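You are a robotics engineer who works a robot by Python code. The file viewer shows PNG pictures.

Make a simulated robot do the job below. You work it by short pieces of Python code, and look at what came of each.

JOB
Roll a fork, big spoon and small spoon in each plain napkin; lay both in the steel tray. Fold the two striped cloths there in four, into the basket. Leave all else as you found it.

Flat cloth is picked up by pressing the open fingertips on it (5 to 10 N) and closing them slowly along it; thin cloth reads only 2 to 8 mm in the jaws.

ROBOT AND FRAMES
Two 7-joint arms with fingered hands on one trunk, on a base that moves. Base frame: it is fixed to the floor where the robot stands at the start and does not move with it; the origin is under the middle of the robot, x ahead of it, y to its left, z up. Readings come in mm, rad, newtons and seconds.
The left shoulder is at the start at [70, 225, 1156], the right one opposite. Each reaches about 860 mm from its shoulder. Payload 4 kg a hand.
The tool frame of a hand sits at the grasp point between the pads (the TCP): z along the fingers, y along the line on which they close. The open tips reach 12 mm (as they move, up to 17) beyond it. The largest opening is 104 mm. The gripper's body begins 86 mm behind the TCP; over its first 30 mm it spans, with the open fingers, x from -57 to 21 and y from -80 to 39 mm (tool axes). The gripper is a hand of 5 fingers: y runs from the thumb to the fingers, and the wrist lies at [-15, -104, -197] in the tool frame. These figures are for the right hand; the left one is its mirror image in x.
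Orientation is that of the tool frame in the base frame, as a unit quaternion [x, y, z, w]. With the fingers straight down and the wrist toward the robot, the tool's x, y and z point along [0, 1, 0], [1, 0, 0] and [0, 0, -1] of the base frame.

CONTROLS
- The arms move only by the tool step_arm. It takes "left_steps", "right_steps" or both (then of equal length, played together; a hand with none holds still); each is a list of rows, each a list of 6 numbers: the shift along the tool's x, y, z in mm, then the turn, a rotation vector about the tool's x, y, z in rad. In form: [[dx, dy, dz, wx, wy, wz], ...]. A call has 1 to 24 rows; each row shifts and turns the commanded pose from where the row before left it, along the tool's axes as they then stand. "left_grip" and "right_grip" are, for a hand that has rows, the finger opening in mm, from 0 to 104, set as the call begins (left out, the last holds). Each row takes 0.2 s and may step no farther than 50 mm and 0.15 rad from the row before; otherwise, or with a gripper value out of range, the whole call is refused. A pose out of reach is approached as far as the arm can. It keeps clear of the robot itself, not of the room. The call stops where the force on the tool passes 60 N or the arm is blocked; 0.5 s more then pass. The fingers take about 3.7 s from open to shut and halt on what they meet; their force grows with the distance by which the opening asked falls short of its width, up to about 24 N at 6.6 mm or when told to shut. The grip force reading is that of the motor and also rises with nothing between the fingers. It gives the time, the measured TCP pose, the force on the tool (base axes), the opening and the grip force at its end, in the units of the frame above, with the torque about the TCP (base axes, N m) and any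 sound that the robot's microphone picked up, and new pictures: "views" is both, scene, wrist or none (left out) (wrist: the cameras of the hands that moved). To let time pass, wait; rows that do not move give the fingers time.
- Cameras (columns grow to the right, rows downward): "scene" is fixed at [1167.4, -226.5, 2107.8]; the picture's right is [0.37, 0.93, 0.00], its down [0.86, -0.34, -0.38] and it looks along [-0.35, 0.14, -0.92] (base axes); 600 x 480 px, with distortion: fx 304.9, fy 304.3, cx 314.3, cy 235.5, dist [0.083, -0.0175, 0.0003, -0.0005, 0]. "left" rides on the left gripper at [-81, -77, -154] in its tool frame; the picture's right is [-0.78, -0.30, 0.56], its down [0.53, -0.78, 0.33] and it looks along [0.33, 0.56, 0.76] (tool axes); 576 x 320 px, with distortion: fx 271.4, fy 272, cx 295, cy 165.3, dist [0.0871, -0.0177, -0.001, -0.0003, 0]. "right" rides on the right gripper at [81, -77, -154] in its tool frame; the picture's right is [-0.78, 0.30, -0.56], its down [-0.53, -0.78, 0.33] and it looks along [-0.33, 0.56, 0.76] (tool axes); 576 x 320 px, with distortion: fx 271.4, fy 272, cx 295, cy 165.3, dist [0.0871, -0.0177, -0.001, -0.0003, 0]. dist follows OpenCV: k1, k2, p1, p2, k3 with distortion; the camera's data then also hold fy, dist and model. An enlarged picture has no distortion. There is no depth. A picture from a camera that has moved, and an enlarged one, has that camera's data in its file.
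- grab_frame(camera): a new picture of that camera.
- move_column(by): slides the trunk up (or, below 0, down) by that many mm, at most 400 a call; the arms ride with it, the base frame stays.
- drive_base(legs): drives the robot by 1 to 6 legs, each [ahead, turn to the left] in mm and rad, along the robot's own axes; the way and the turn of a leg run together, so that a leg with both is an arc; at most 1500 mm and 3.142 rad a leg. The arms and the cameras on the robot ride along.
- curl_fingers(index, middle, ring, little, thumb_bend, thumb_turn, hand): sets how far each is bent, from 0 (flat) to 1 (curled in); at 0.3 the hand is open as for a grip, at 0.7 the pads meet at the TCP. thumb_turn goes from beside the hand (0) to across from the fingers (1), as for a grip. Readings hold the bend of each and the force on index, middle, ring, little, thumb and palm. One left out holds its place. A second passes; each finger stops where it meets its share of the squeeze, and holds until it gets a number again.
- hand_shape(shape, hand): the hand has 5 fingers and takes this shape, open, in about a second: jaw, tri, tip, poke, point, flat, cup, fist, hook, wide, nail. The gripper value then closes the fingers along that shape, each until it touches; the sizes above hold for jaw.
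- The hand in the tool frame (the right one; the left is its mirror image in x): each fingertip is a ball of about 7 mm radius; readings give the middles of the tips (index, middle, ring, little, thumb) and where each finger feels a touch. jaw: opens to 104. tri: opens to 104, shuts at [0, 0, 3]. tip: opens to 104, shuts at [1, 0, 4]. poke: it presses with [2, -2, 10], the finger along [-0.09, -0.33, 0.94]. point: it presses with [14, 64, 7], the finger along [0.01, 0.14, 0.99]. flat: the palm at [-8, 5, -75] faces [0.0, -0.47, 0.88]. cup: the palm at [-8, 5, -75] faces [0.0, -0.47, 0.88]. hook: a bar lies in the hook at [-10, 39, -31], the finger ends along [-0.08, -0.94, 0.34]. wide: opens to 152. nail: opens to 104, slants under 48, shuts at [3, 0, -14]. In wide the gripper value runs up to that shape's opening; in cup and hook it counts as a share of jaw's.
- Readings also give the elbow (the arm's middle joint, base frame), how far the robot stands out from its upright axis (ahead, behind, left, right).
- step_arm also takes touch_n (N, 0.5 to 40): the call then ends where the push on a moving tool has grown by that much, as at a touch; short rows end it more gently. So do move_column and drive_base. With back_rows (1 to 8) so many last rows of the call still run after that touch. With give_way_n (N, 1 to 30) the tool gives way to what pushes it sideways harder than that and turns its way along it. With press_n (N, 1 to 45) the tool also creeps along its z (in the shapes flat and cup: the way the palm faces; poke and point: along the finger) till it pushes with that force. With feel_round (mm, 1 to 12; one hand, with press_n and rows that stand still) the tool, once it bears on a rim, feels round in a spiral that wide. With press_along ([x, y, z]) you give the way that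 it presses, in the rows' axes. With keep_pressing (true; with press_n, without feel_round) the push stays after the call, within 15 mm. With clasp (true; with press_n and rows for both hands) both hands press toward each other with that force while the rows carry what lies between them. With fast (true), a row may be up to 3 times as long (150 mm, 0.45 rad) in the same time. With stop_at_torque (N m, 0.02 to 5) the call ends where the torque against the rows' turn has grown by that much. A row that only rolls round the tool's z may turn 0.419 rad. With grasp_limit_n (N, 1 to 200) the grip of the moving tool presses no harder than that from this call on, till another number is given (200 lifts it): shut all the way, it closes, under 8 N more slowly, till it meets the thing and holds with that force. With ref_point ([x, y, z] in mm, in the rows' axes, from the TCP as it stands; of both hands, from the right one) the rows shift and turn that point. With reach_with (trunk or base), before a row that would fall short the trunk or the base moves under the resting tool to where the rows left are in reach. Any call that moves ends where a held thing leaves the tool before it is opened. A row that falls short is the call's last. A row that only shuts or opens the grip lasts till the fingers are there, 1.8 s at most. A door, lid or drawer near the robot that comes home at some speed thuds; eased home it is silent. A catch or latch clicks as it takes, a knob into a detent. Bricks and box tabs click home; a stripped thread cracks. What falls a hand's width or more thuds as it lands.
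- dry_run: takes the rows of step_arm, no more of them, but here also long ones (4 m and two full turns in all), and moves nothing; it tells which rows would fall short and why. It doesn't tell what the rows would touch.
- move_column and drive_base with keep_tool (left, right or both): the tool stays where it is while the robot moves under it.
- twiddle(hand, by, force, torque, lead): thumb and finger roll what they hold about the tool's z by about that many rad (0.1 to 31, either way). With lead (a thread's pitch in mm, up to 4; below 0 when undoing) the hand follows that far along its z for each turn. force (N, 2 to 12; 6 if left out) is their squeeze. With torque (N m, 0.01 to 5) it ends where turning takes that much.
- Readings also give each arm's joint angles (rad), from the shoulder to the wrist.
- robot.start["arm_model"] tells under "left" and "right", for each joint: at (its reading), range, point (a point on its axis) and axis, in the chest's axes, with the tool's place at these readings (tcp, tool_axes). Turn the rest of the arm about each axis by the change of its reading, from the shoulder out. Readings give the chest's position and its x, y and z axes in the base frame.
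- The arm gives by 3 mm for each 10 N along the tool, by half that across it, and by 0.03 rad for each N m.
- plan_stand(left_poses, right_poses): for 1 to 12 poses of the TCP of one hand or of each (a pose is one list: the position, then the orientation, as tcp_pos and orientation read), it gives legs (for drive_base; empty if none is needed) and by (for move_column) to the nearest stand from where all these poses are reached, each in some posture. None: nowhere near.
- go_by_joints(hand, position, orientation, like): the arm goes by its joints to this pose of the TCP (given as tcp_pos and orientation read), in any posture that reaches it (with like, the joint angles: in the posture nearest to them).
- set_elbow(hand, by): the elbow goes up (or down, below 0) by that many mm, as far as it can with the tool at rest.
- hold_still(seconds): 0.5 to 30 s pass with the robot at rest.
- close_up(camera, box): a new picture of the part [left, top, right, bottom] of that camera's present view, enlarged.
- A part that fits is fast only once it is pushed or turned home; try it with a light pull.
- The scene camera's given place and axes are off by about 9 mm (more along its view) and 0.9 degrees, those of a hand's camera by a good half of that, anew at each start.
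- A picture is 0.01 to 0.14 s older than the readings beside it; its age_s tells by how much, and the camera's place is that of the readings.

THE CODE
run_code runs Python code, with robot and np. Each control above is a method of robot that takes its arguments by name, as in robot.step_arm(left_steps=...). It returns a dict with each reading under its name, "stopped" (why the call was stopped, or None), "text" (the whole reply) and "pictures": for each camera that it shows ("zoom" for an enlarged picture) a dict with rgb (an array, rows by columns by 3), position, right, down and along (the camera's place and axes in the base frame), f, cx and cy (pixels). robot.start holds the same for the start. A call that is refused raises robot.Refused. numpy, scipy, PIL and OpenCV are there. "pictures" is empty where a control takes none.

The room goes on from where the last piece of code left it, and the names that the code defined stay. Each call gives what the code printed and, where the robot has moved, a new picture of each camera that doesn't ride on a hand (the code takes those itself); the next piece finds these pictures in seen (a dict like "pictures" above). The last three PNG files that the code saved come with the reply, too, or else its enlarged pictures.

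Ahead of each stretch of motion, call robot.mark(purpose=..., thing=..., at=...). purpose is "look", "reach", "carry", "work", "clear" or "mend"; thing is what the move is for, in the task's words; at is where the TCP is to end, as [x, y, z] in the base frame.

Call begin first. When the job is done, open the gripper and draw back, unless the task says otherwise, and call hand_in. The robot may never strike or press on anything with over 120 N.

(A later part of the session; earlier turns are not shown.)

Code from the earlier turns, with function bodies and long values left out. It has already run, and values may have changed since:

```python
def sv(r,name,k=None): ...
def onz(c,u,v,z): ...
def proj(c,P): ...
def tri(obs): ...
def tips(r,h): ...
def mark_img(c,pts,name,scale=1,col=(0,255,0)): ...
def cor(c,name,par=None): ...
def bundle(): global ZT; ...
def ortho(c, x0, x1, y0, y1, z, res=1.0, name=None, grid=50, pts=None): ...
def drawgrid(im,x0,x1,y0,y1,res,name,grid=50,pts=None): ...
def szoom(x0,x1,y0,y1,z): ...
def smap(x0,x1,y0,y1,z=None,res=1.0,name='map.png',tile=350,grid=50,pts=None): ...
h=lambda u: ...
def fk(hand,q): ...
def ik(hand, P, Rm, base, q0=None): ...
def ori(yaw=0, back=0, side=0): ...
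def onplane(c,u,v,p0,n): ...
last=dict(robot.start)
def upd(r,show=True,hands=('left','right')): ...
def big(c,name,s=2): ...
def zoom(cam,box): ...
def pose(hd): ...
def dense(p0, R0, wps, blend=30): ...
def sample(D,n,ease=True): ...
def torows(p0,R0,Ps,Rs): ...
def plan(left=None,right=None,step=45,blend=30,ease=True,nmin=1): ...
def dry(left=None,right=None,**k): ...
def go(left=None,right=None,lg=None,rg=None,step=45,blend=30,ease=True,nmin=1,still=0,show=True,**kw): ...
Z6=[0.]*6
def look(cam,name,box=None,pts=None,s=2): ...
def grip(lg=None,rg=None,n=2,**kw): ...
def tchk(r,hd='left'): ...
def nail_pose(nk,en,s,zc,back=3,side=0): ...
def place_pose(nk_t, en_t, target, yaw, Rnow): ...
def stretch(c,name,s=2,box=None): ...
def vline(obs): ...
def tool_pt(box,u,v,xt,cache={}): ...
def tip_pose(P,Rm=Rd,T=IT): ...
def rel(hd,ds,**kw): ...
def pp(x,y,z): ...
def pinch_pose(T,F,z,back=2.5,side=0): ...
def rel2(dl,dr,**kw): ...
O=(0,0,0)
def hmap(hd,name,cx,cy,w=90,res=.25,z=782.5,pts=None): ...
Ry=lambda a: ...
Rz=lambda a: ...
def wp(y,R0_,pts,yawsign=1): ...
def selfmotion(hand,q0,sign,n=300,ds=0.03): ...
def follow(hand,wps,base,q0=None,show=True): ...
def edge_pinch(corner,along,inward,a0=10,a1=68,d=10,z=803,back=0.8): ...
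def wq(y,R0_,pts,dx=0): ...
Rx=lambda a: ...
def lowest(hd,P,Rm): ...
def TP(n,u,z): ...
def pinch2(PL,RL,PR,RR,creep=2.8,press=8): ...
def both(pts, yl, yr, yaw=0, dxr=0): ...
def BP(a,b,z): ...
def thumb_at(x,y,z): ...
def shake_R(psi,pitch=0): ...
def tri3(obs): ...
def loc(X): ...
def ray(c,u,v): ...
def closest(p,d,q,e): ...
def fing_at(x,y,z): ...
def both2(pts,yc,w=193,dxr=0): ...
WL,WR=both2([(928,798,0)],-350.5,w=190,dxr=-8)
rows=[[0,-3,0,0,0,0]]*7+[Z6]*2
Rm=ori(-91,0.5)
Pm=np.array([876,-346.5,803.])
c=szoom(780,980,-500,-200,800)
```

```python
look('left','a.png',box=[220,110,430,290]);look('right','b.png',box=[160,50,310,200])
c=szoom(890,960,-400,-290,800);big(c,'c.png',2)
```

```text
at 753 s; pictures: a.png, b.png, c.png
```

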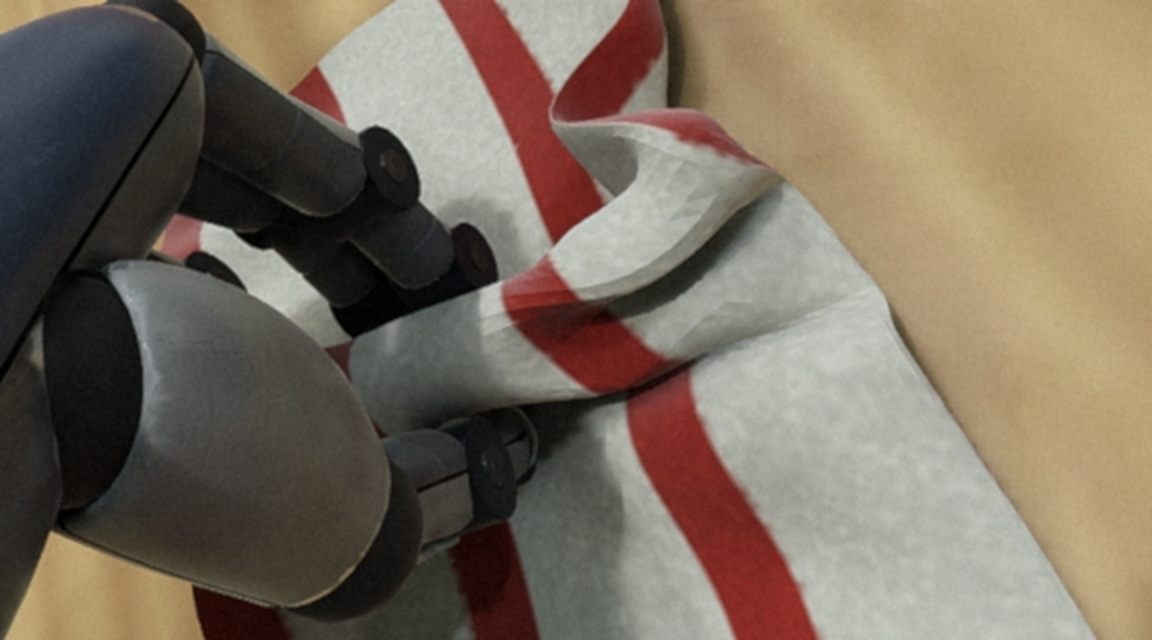

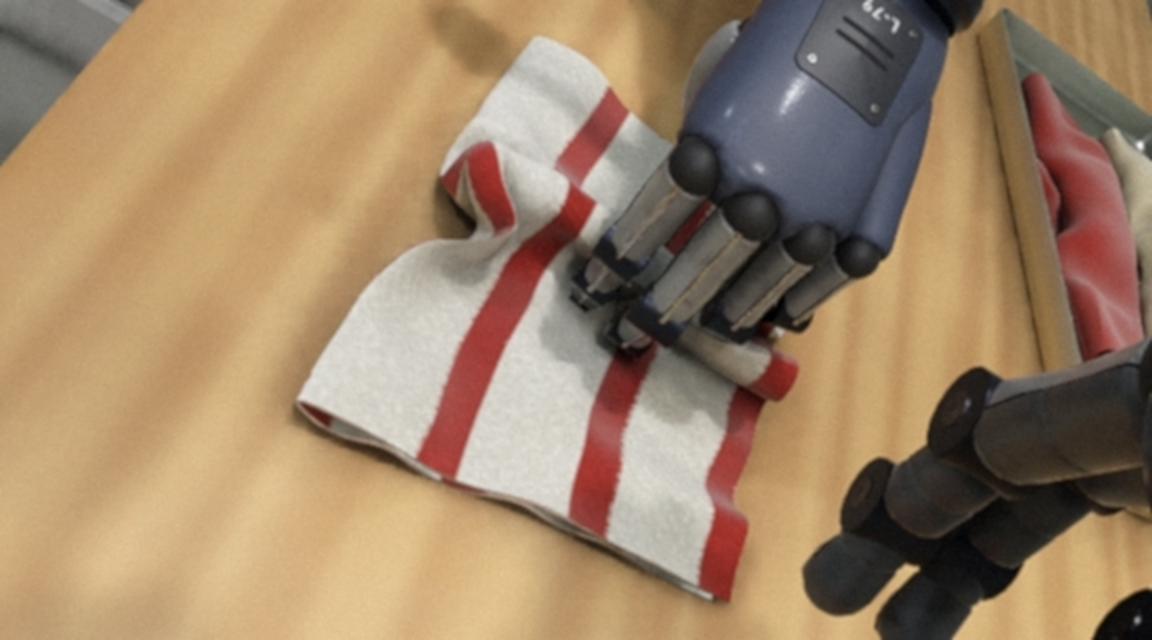

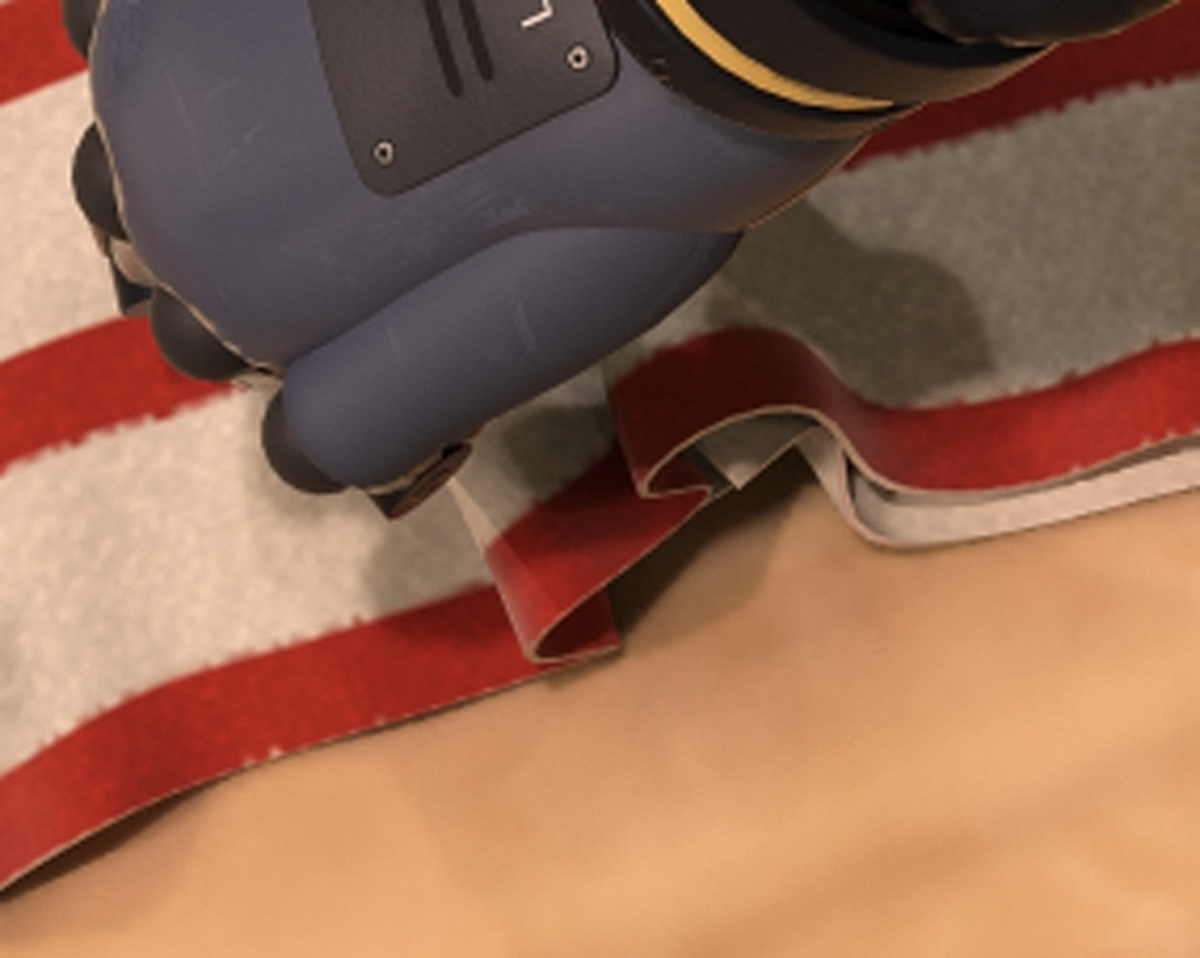

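```python
upd(robot.step_arm(left_steps=[Z6]*5,left_grip=0,press_n=8),True,('left',))
print(last['left_fingertips'])
robot.mark(purpose="work",thing="red striped cloth, second fold",at=[876,-349,960])
rel('left',[(0,0,6),(0,0,10),(0,0,12),(0,0,12),(0,0,12),(0,0,12),(0,0,10)])
print(last['left_fingertips'])
look('left','a.png');look('right','b.png',box=[140,20,340,220])
c=szoom(780,980,-480,-220,820);big(c,'c.png',2)
```

```text
t 755.0 stopped: None
  left [874.8, -348.8, 792.7] F [-0.9, -1.7, 7.0] w 2.0 gf 13.0 ff [0.1, 0.0, 0.1, 0.0, 0.1, 0.1] elb [789.0, 33.0, 1088.0]
[[-8.1, 2.8, 4.3], [7.8, 3.8, 3.3], [24.8, -3.6, -66.0], [36.8, -4.9, -69.9], [-1.0, -12.1, 2.2]]
t 756.9 stopped: None
  left [874.8, -346.9, 862.4] F [0.4, -1.7, -1.0] w 1.1 gf 13.4 ff [0.0, 0.0, 0.1, 0.1, 0.0, 0.1] elb [787.0, 44.0, 1127.0]
[[-8.1, 2.8, 4.3], [8.9, 2.9, 4.1], [24.8, -3.6, -66.0], [36.8, -4.9, -69.9], [-0.8, -12.7, 2.4]]
at 757 s; pictures: scene, a.png, b.png, c.png
```

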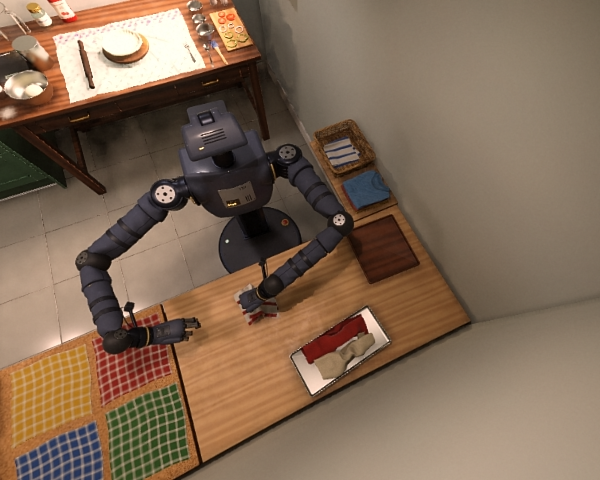

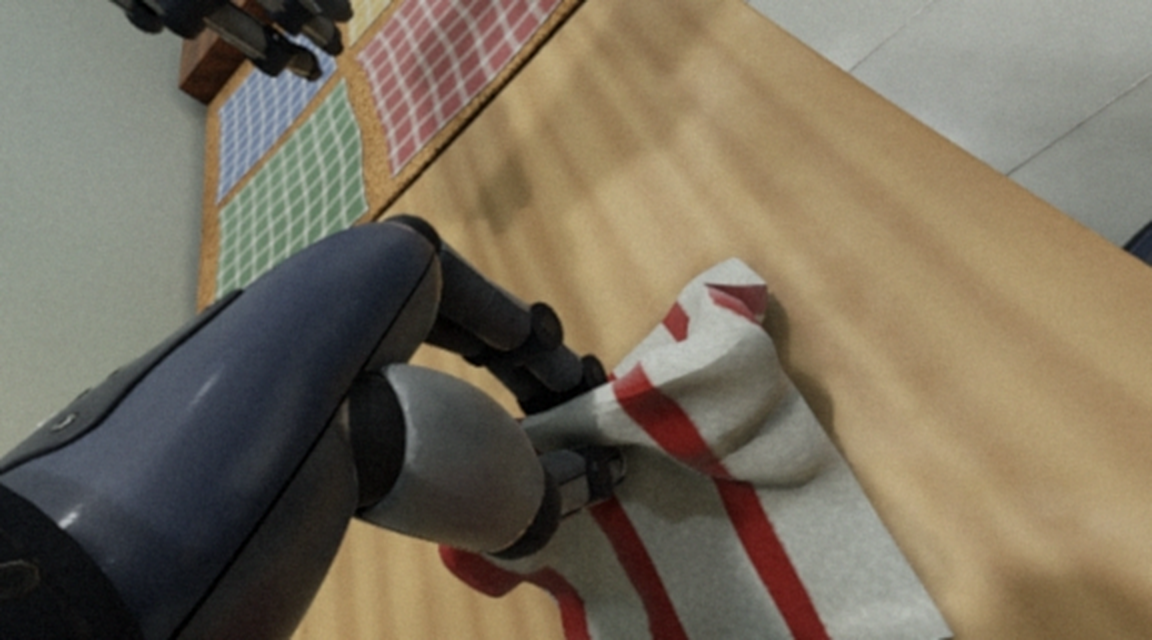

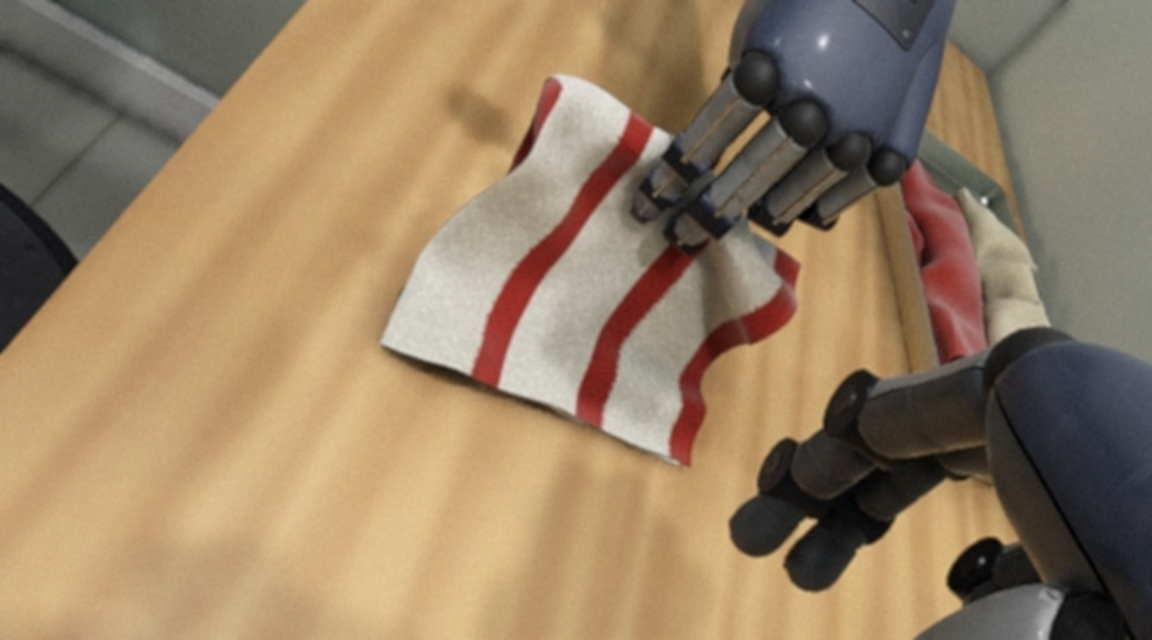

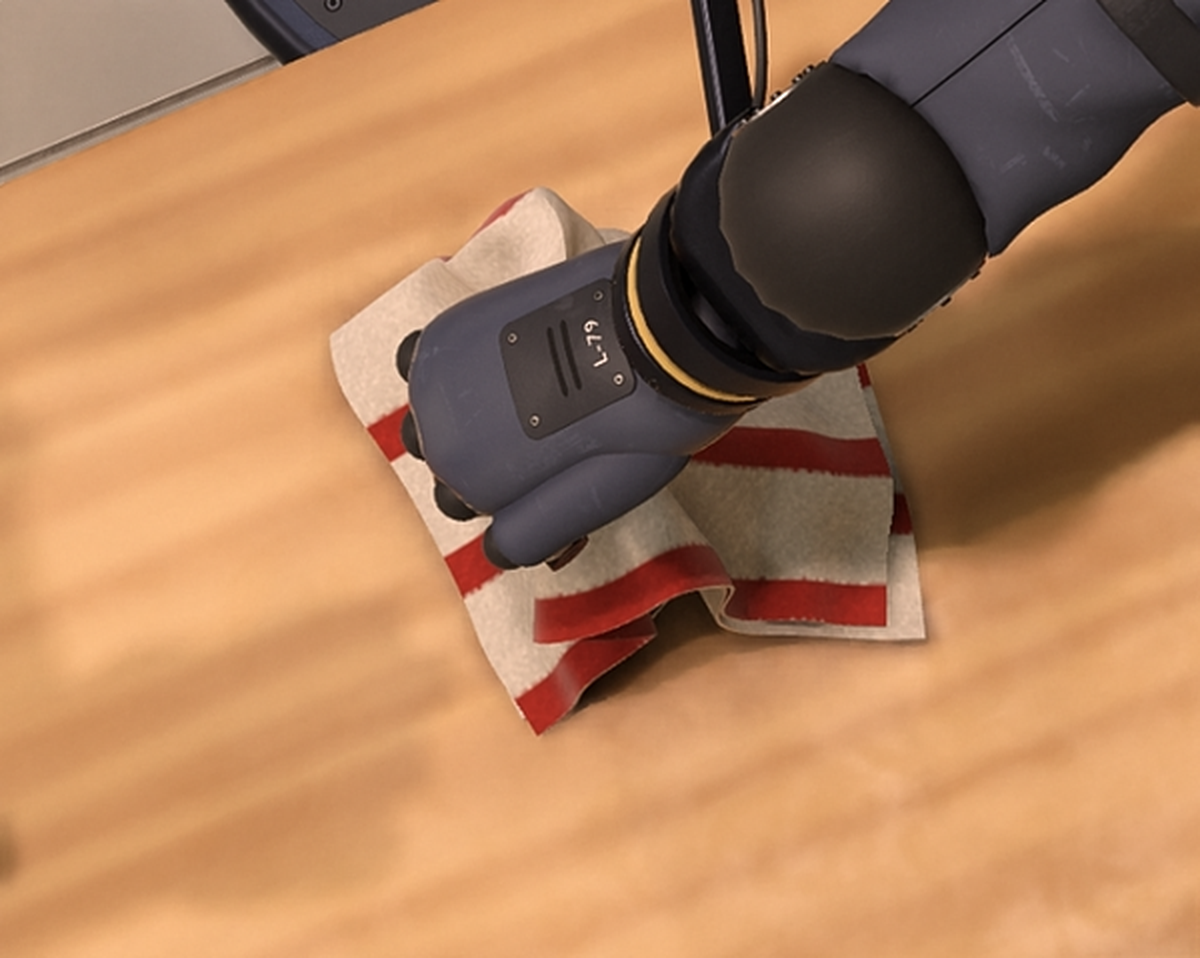

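```python
go(left=[(np.array([875,-347,905.]),Rm),(np.array([877,-347,950.]),Rm)],step=12,still=2)
look('left','a.png');look('right','b.png',box=[130,0,370,180])
c=szoom(800,1000,-460,-240,880);big(c,'c.png',2)
```

```text
t 759.7 stopped: None
  left [877.0, -347.8, 949.7] F [0.0, -0.7, -1.0] w 0.9 gf 12.9 ff [0.0, 0.0, 0.0, 0.0, 0.0, 0.0] elb [781.0, 47.0, 1169.0]
at 760 s; pictures: scene, a.png, b.png, c.png
```

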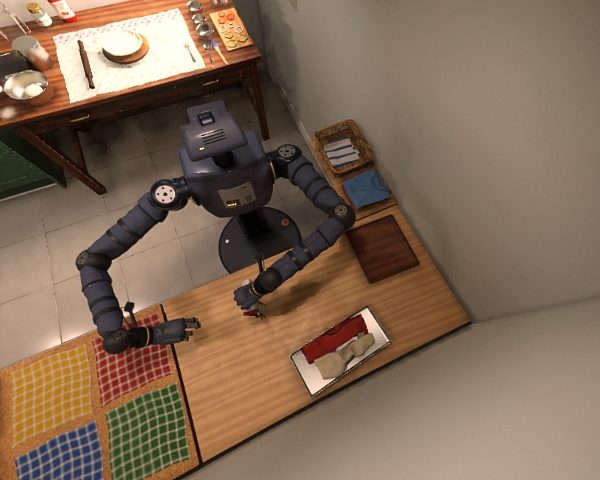

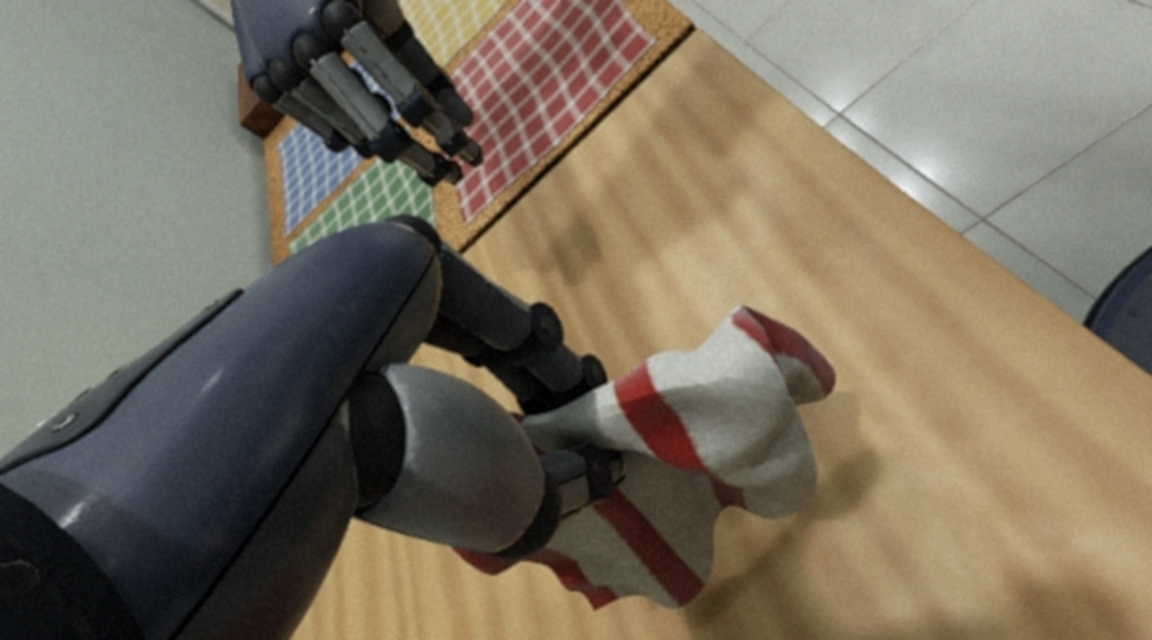

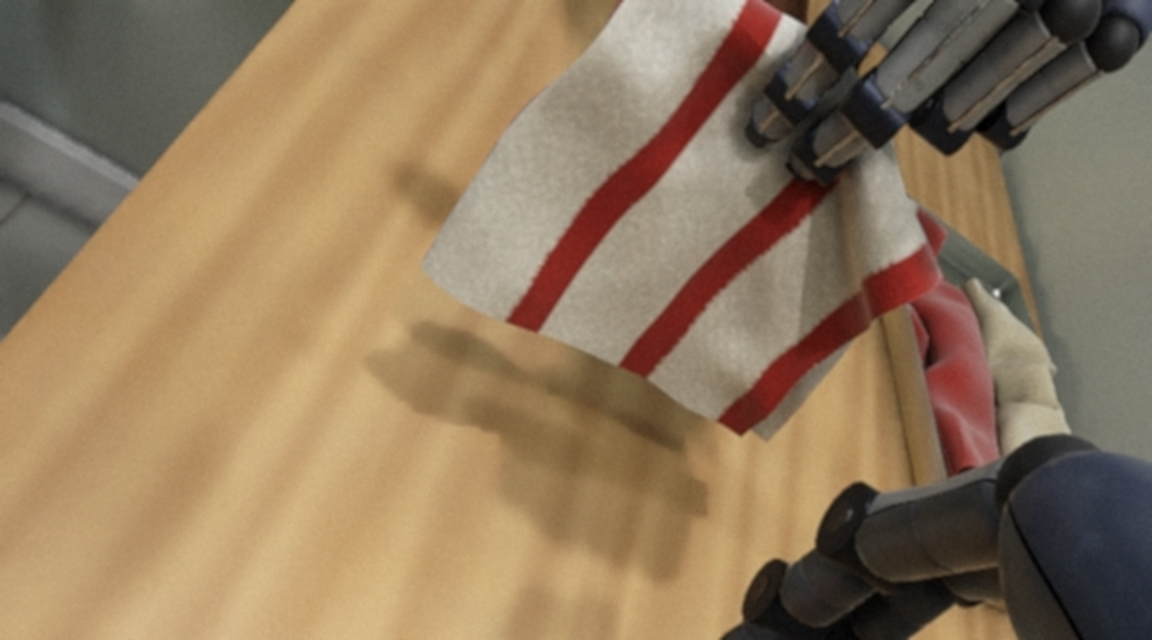

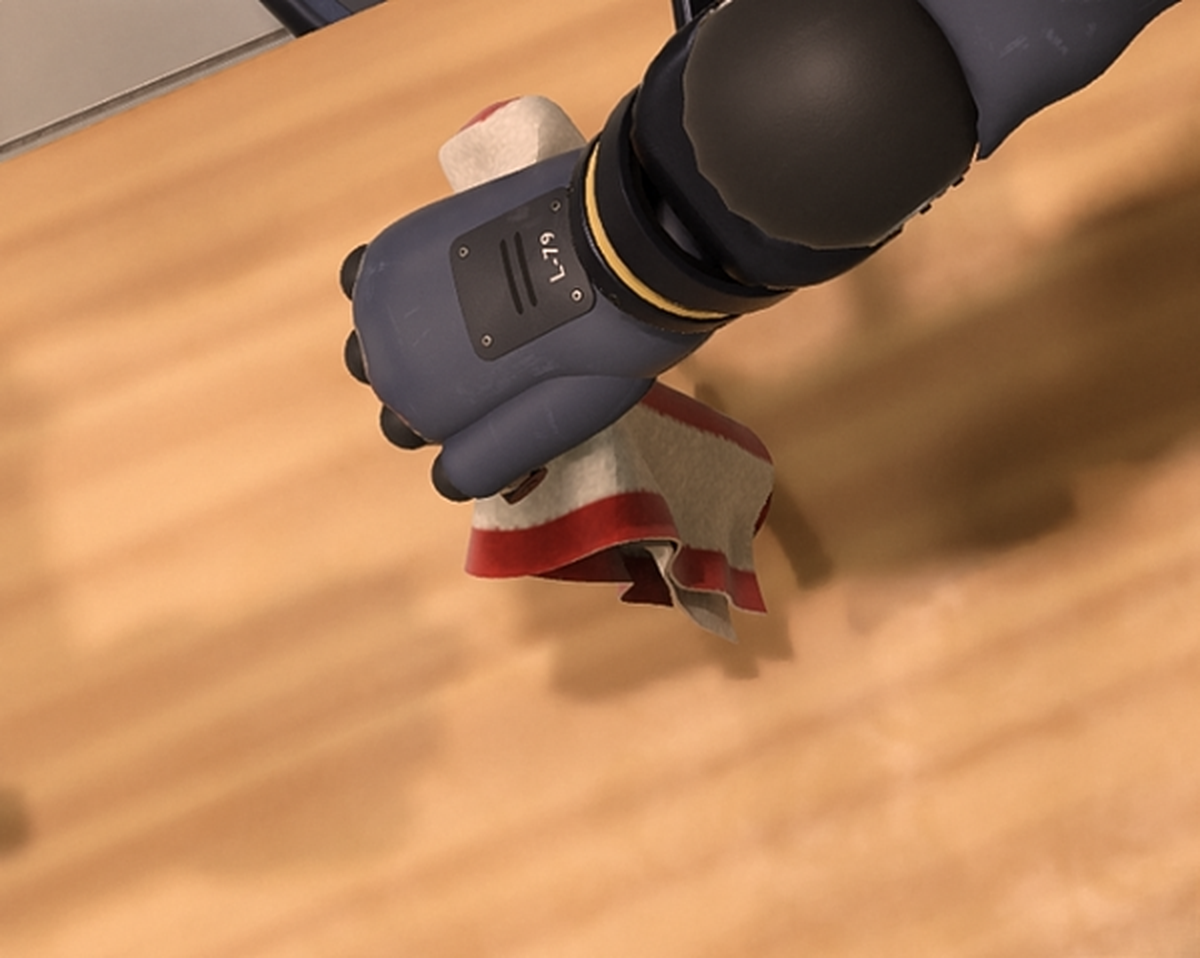

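```python
robot.mark(purpose="carry",thing="red striped cloth, into the basket",at=[float(v) for v in BP(-15,0,862)])
W=[(np.array([895,-315,995.]),ori(-88,2)),(np.array([972,-192,1010.]),ori(-68,4))]
go(left=W,step=25,show=False)
r=upd(robot.drive_base(legs=[[0,1.262]]))
print(last['robot x, y, heading'])
c=szoom(250,670,120,480,900);big(c,'a.png',2)
look('left','b.png');look('right','c.png')
```

```text
t 766.3 stopped: None
  left [491.0, 308.8, 1010.4] F [1.3, -1.2, -1.3] w 0.2 gf 13.3 ff [0.0, 0.1, 0.0, 0.1, 0.0, 0.1] elb [95.0, 173.0, 1185.0]
  right [842.5, 129.2, 930.0] F [-0.6, 1.3, -0.8] w 42.5 gf 0.1 ff [0.0, 0.0, 0.0, 0.2, 0.1, 0.0] elb [954.0, -216.0, 1058.0]
[398.7, -262.3, 1.284]
at 768 s; pictures: scene, a.png, b.png, c.png
```

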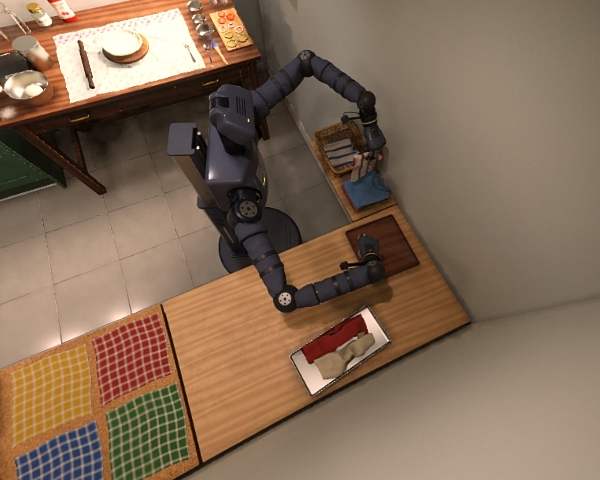

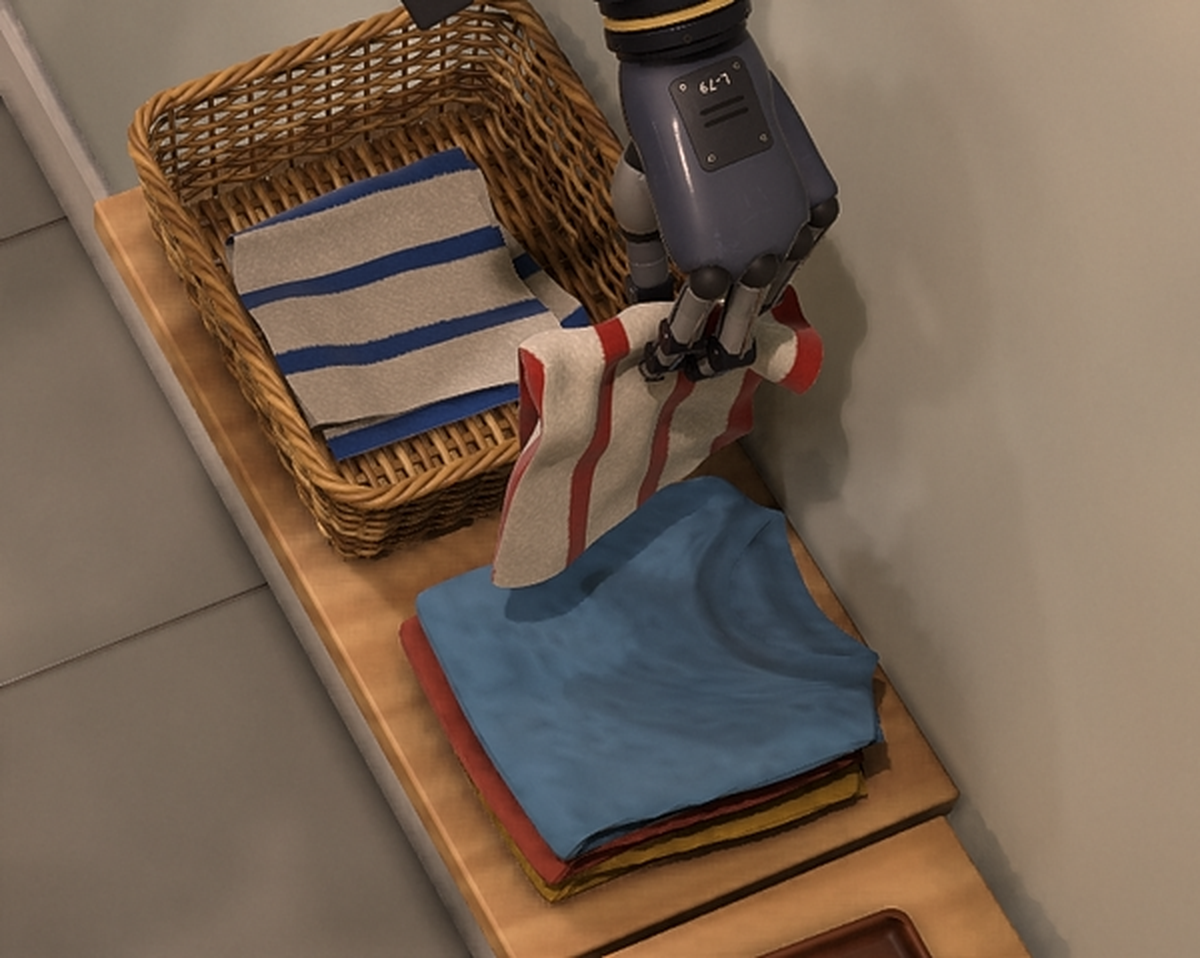

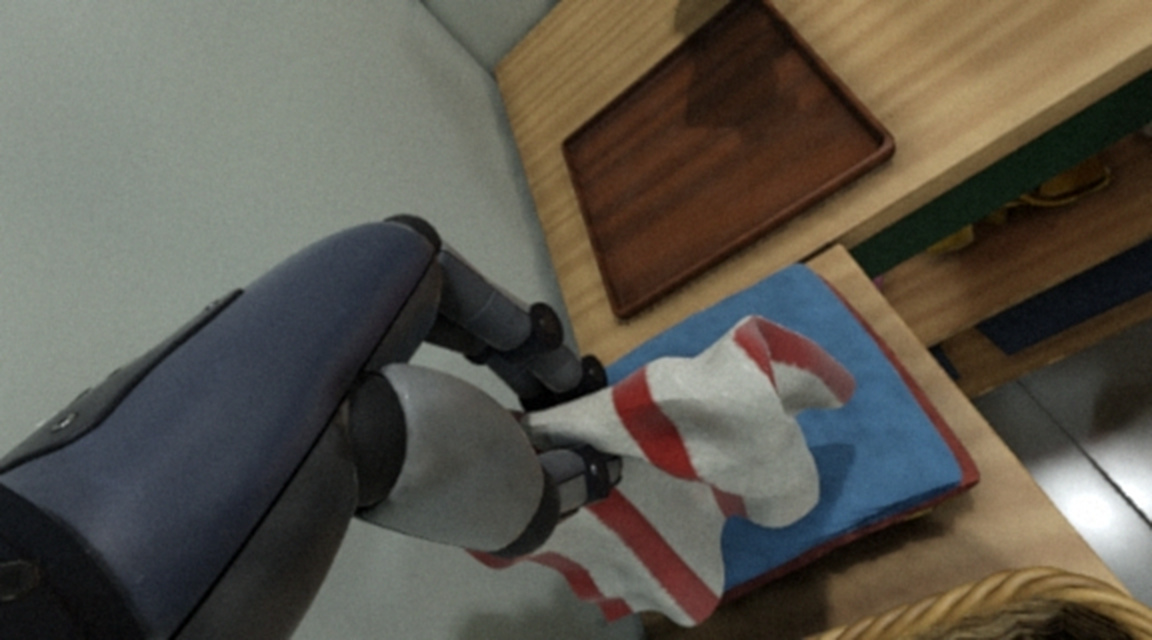

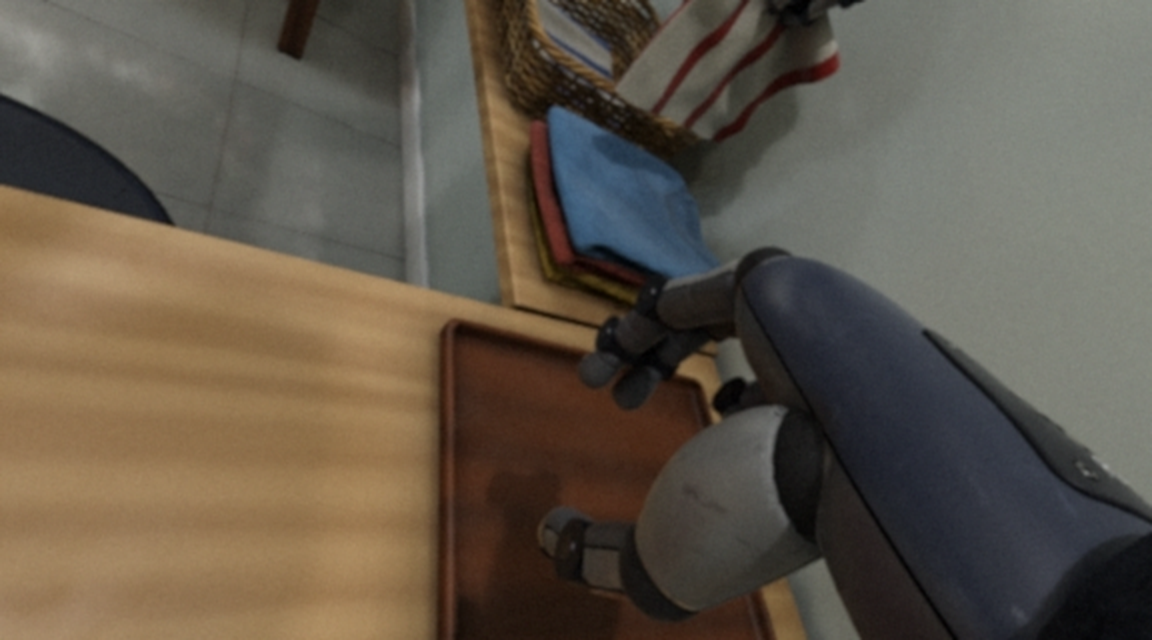

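```python
print(pose('left'))
import inspect
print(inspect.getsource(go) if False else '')
c=szoom(180,560,150,430,880); big(c,'z1.png',2)
look('left','l1.png')
```

```text
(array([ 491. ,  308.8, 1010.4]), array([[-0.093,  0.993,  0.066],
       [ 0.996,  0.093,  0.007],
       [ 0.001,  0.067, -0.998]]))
at 768 s; pictures: z1.png, l1.png
```

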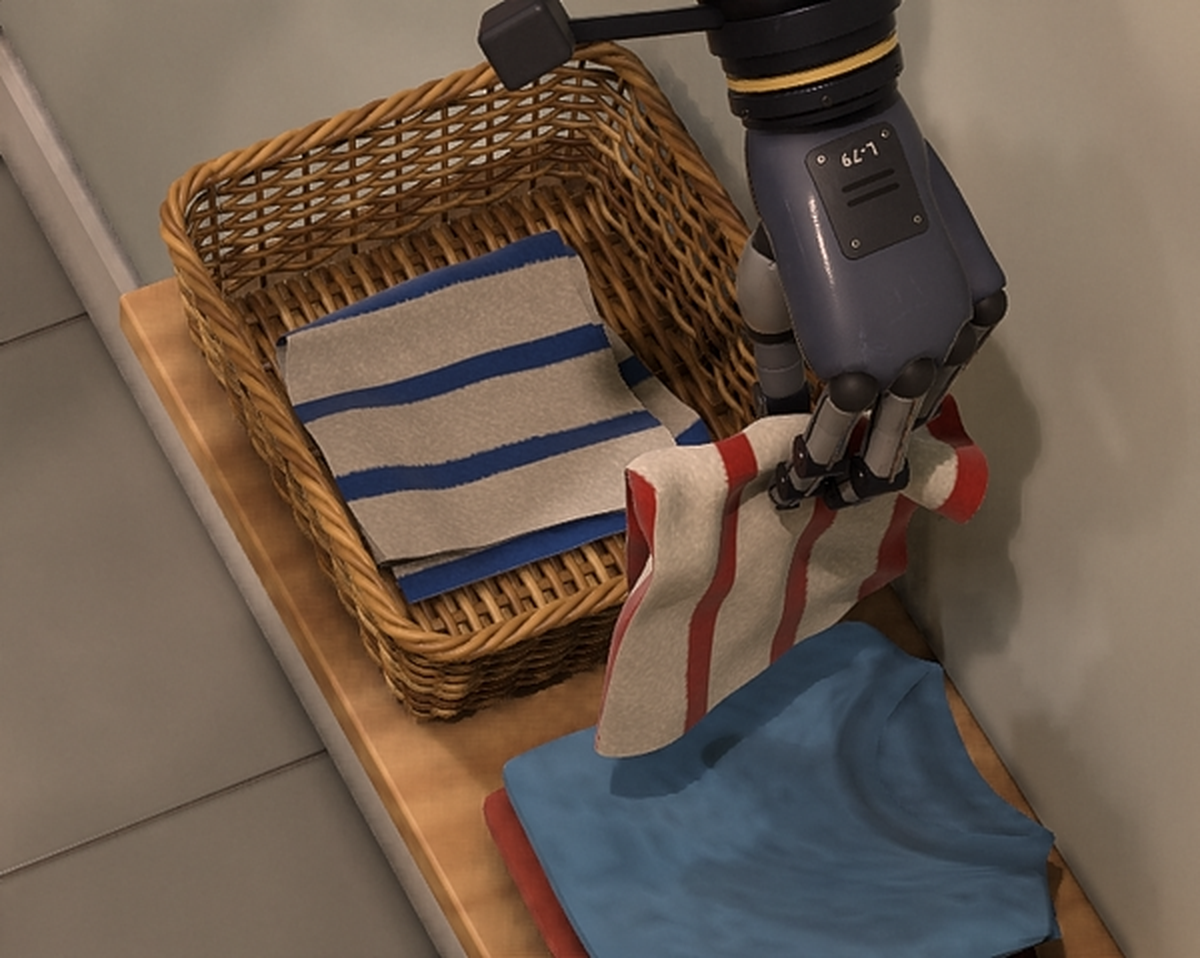

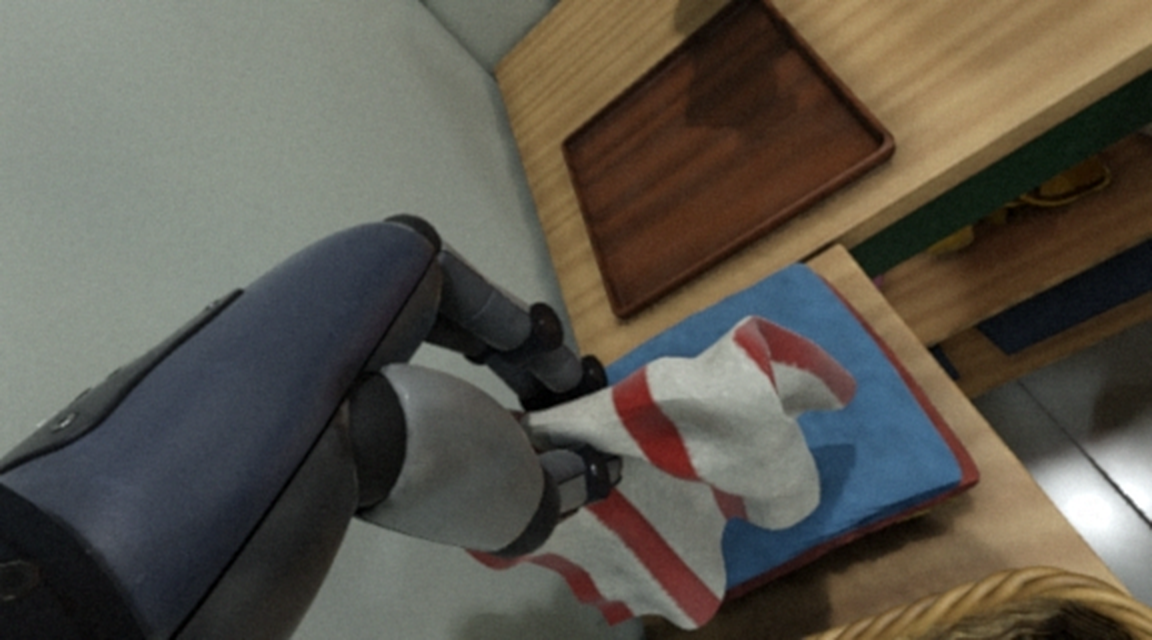

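```python
robot.mark(purpose='carry',thing='red striped cloth into the basket',at=[float(v) for v in BP(140,2,935)])
r=go(left=[(BP(200,2,960),ori(3.6,4)),(BP(170,2,945),ori(3.6,5)),(BP(140,2,935),ori(3.6,7))],step=12)
print(pose('left')[0])
c=szoom(180,560,150,430,880); big(c,'z1.png',2)
look('left','l1.png')
```

```text
t 770.9 stopped: None
  left [432.4, 303.3, 935.4] F [-0.1, -0.7, -1.5] w 0.2 gf 12.2 ff [0.0, 0.0, 0.1, 0.0, 0.0, 0.0] elb [36.0, 154.0, 1136.0]
[432.4 303.3 935.4]
at 771 s; pictures: scene, z1.png, l1.png
```

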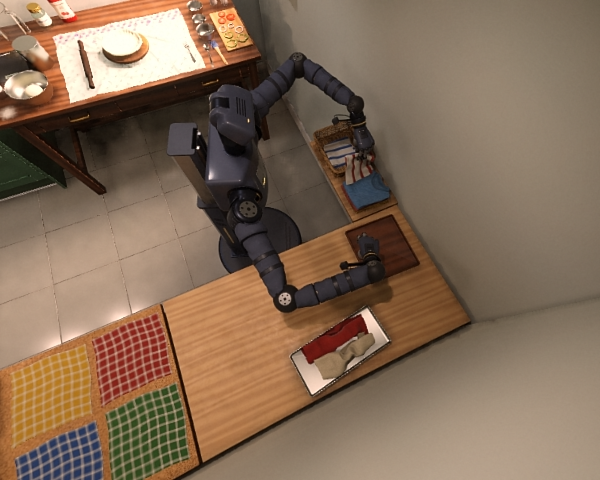

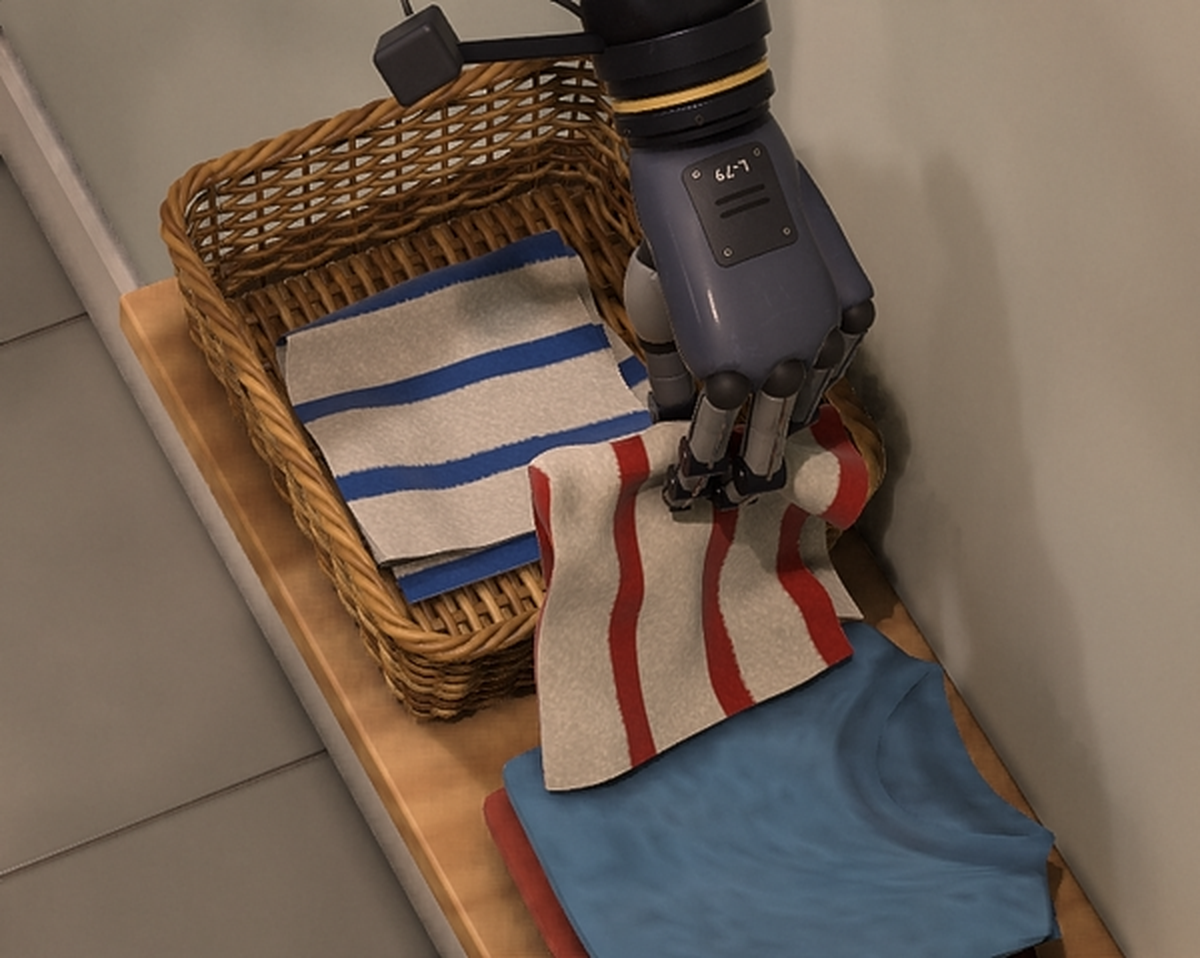

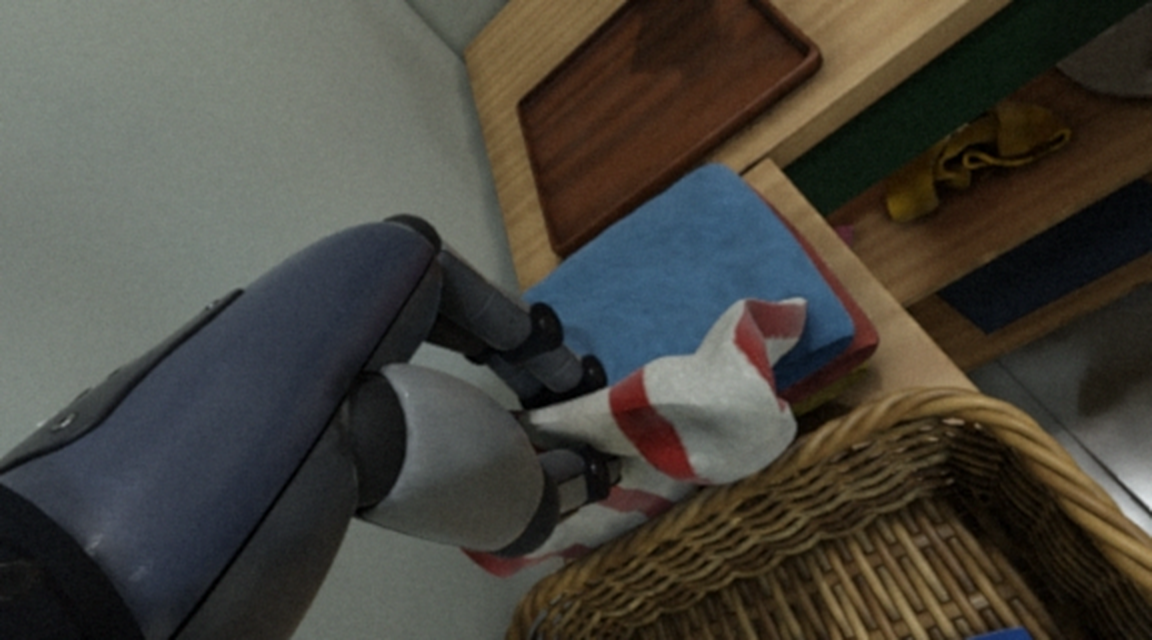

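```python
robot.mark(purpose='carry',thing='red striped cloth into the basket',at=[float(v) for v in BP(55,0,882)])
r=go(left=[(BP(110,1,918),ori(3.6,11)),(BP(82,0,897),ori(3.6,16)),(BP(55,0,882),ori(3.6,21))],step=12)
print(pose('left')[0])
c=szoom(180,560,150,430,880); big(c,'z1.png',2)
look('left','l1.png')
```

```text
t 773.7 stopped: None
  left [348.2, 295.0, 881.5] F [0.6, -0.4, -0.6] w 0.0 gf 12.6 ff [0.0, 0.1, 0.0, 0.0, 0.1, 0.0] elb [-43.0, 90.0, 1083.0]
[348.2 295.  881.5]
at 774 s; pictures: scene, z1.png, l1.png
```

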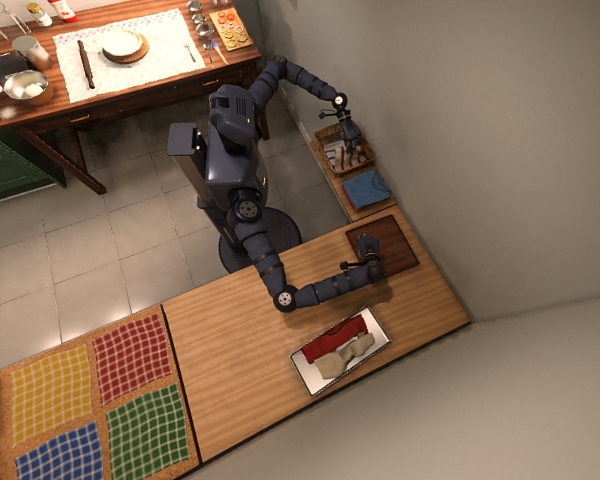

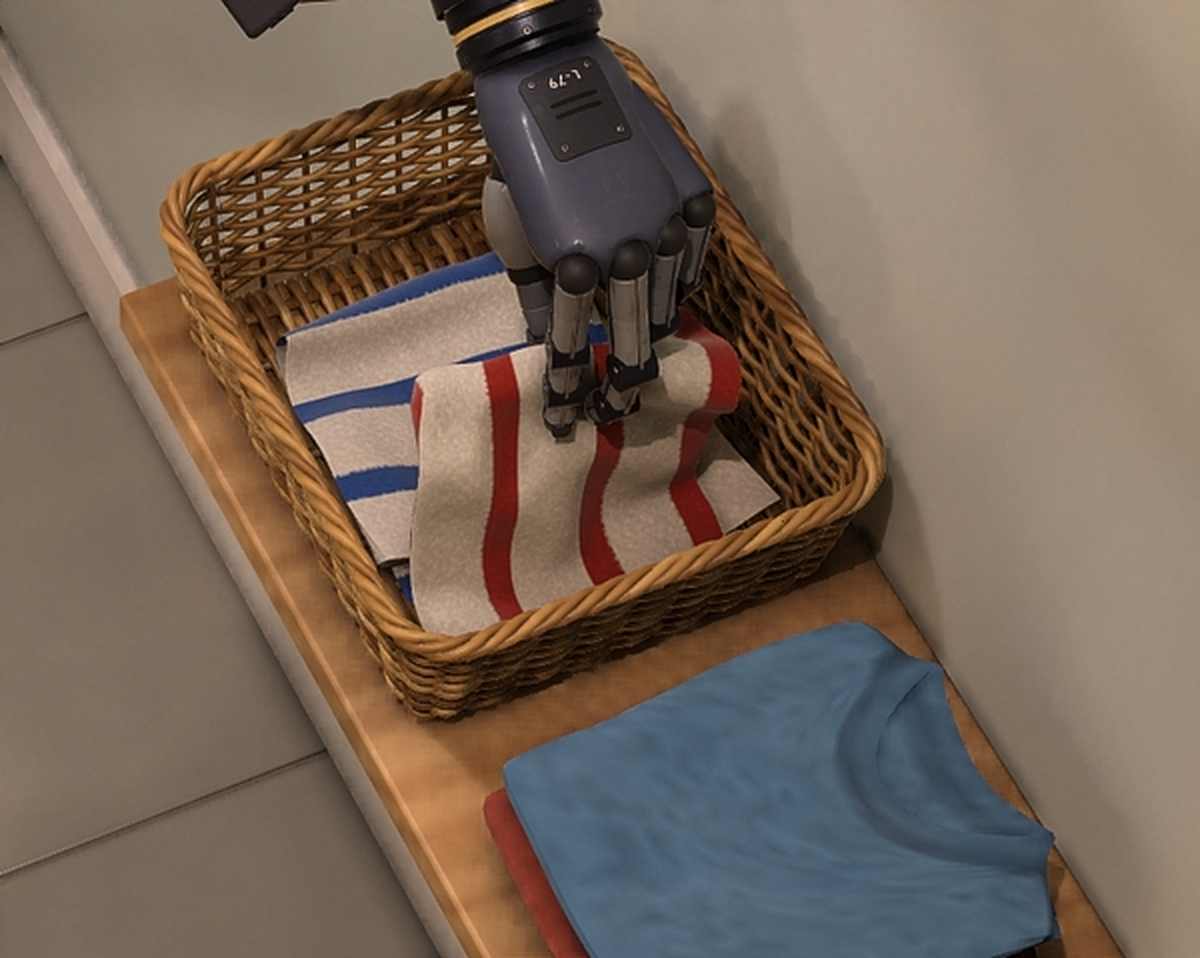

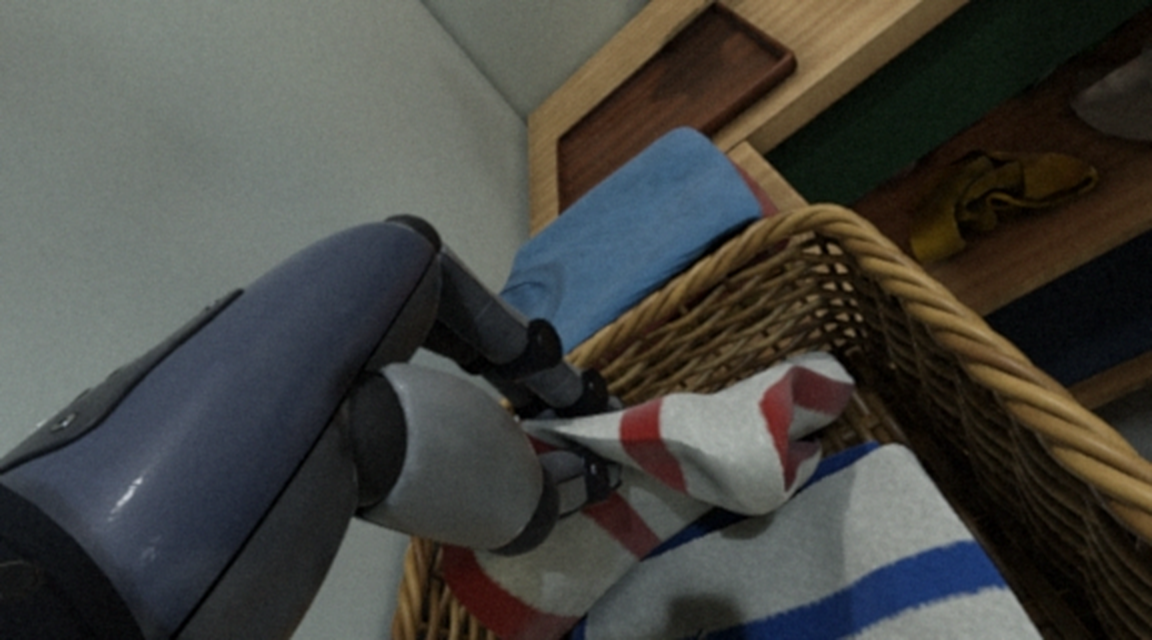

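```python
robot.mark(purpose='carry',thing='red striped cloth into the basket',at=[float(v) for v in BP(-2,0,850)])
r=go(left=[(BP(28,0,868),ori(3.6,23)),(BP(-2,0,850),ori(3.6,25))],step=10)
print(pose('left')[0])
c=szoom(180,460,170,410,830); big(c,'z1.png',2)
look('left','l1.png')
```

```text
t 776.5 stopped: None
  left [290.7, 292.5, 850.5] F [1.4, -0.5, -1.5] w 0.0 gf 13.4 ff [0.1, 0.1, 0.0, 0.0, 0.1, 0.1] elb [-68.0, 57.0, 1071.0]
[290.7 292.5 850.5]
at 777 s; pictures: scene, z1.png, l1.png
```

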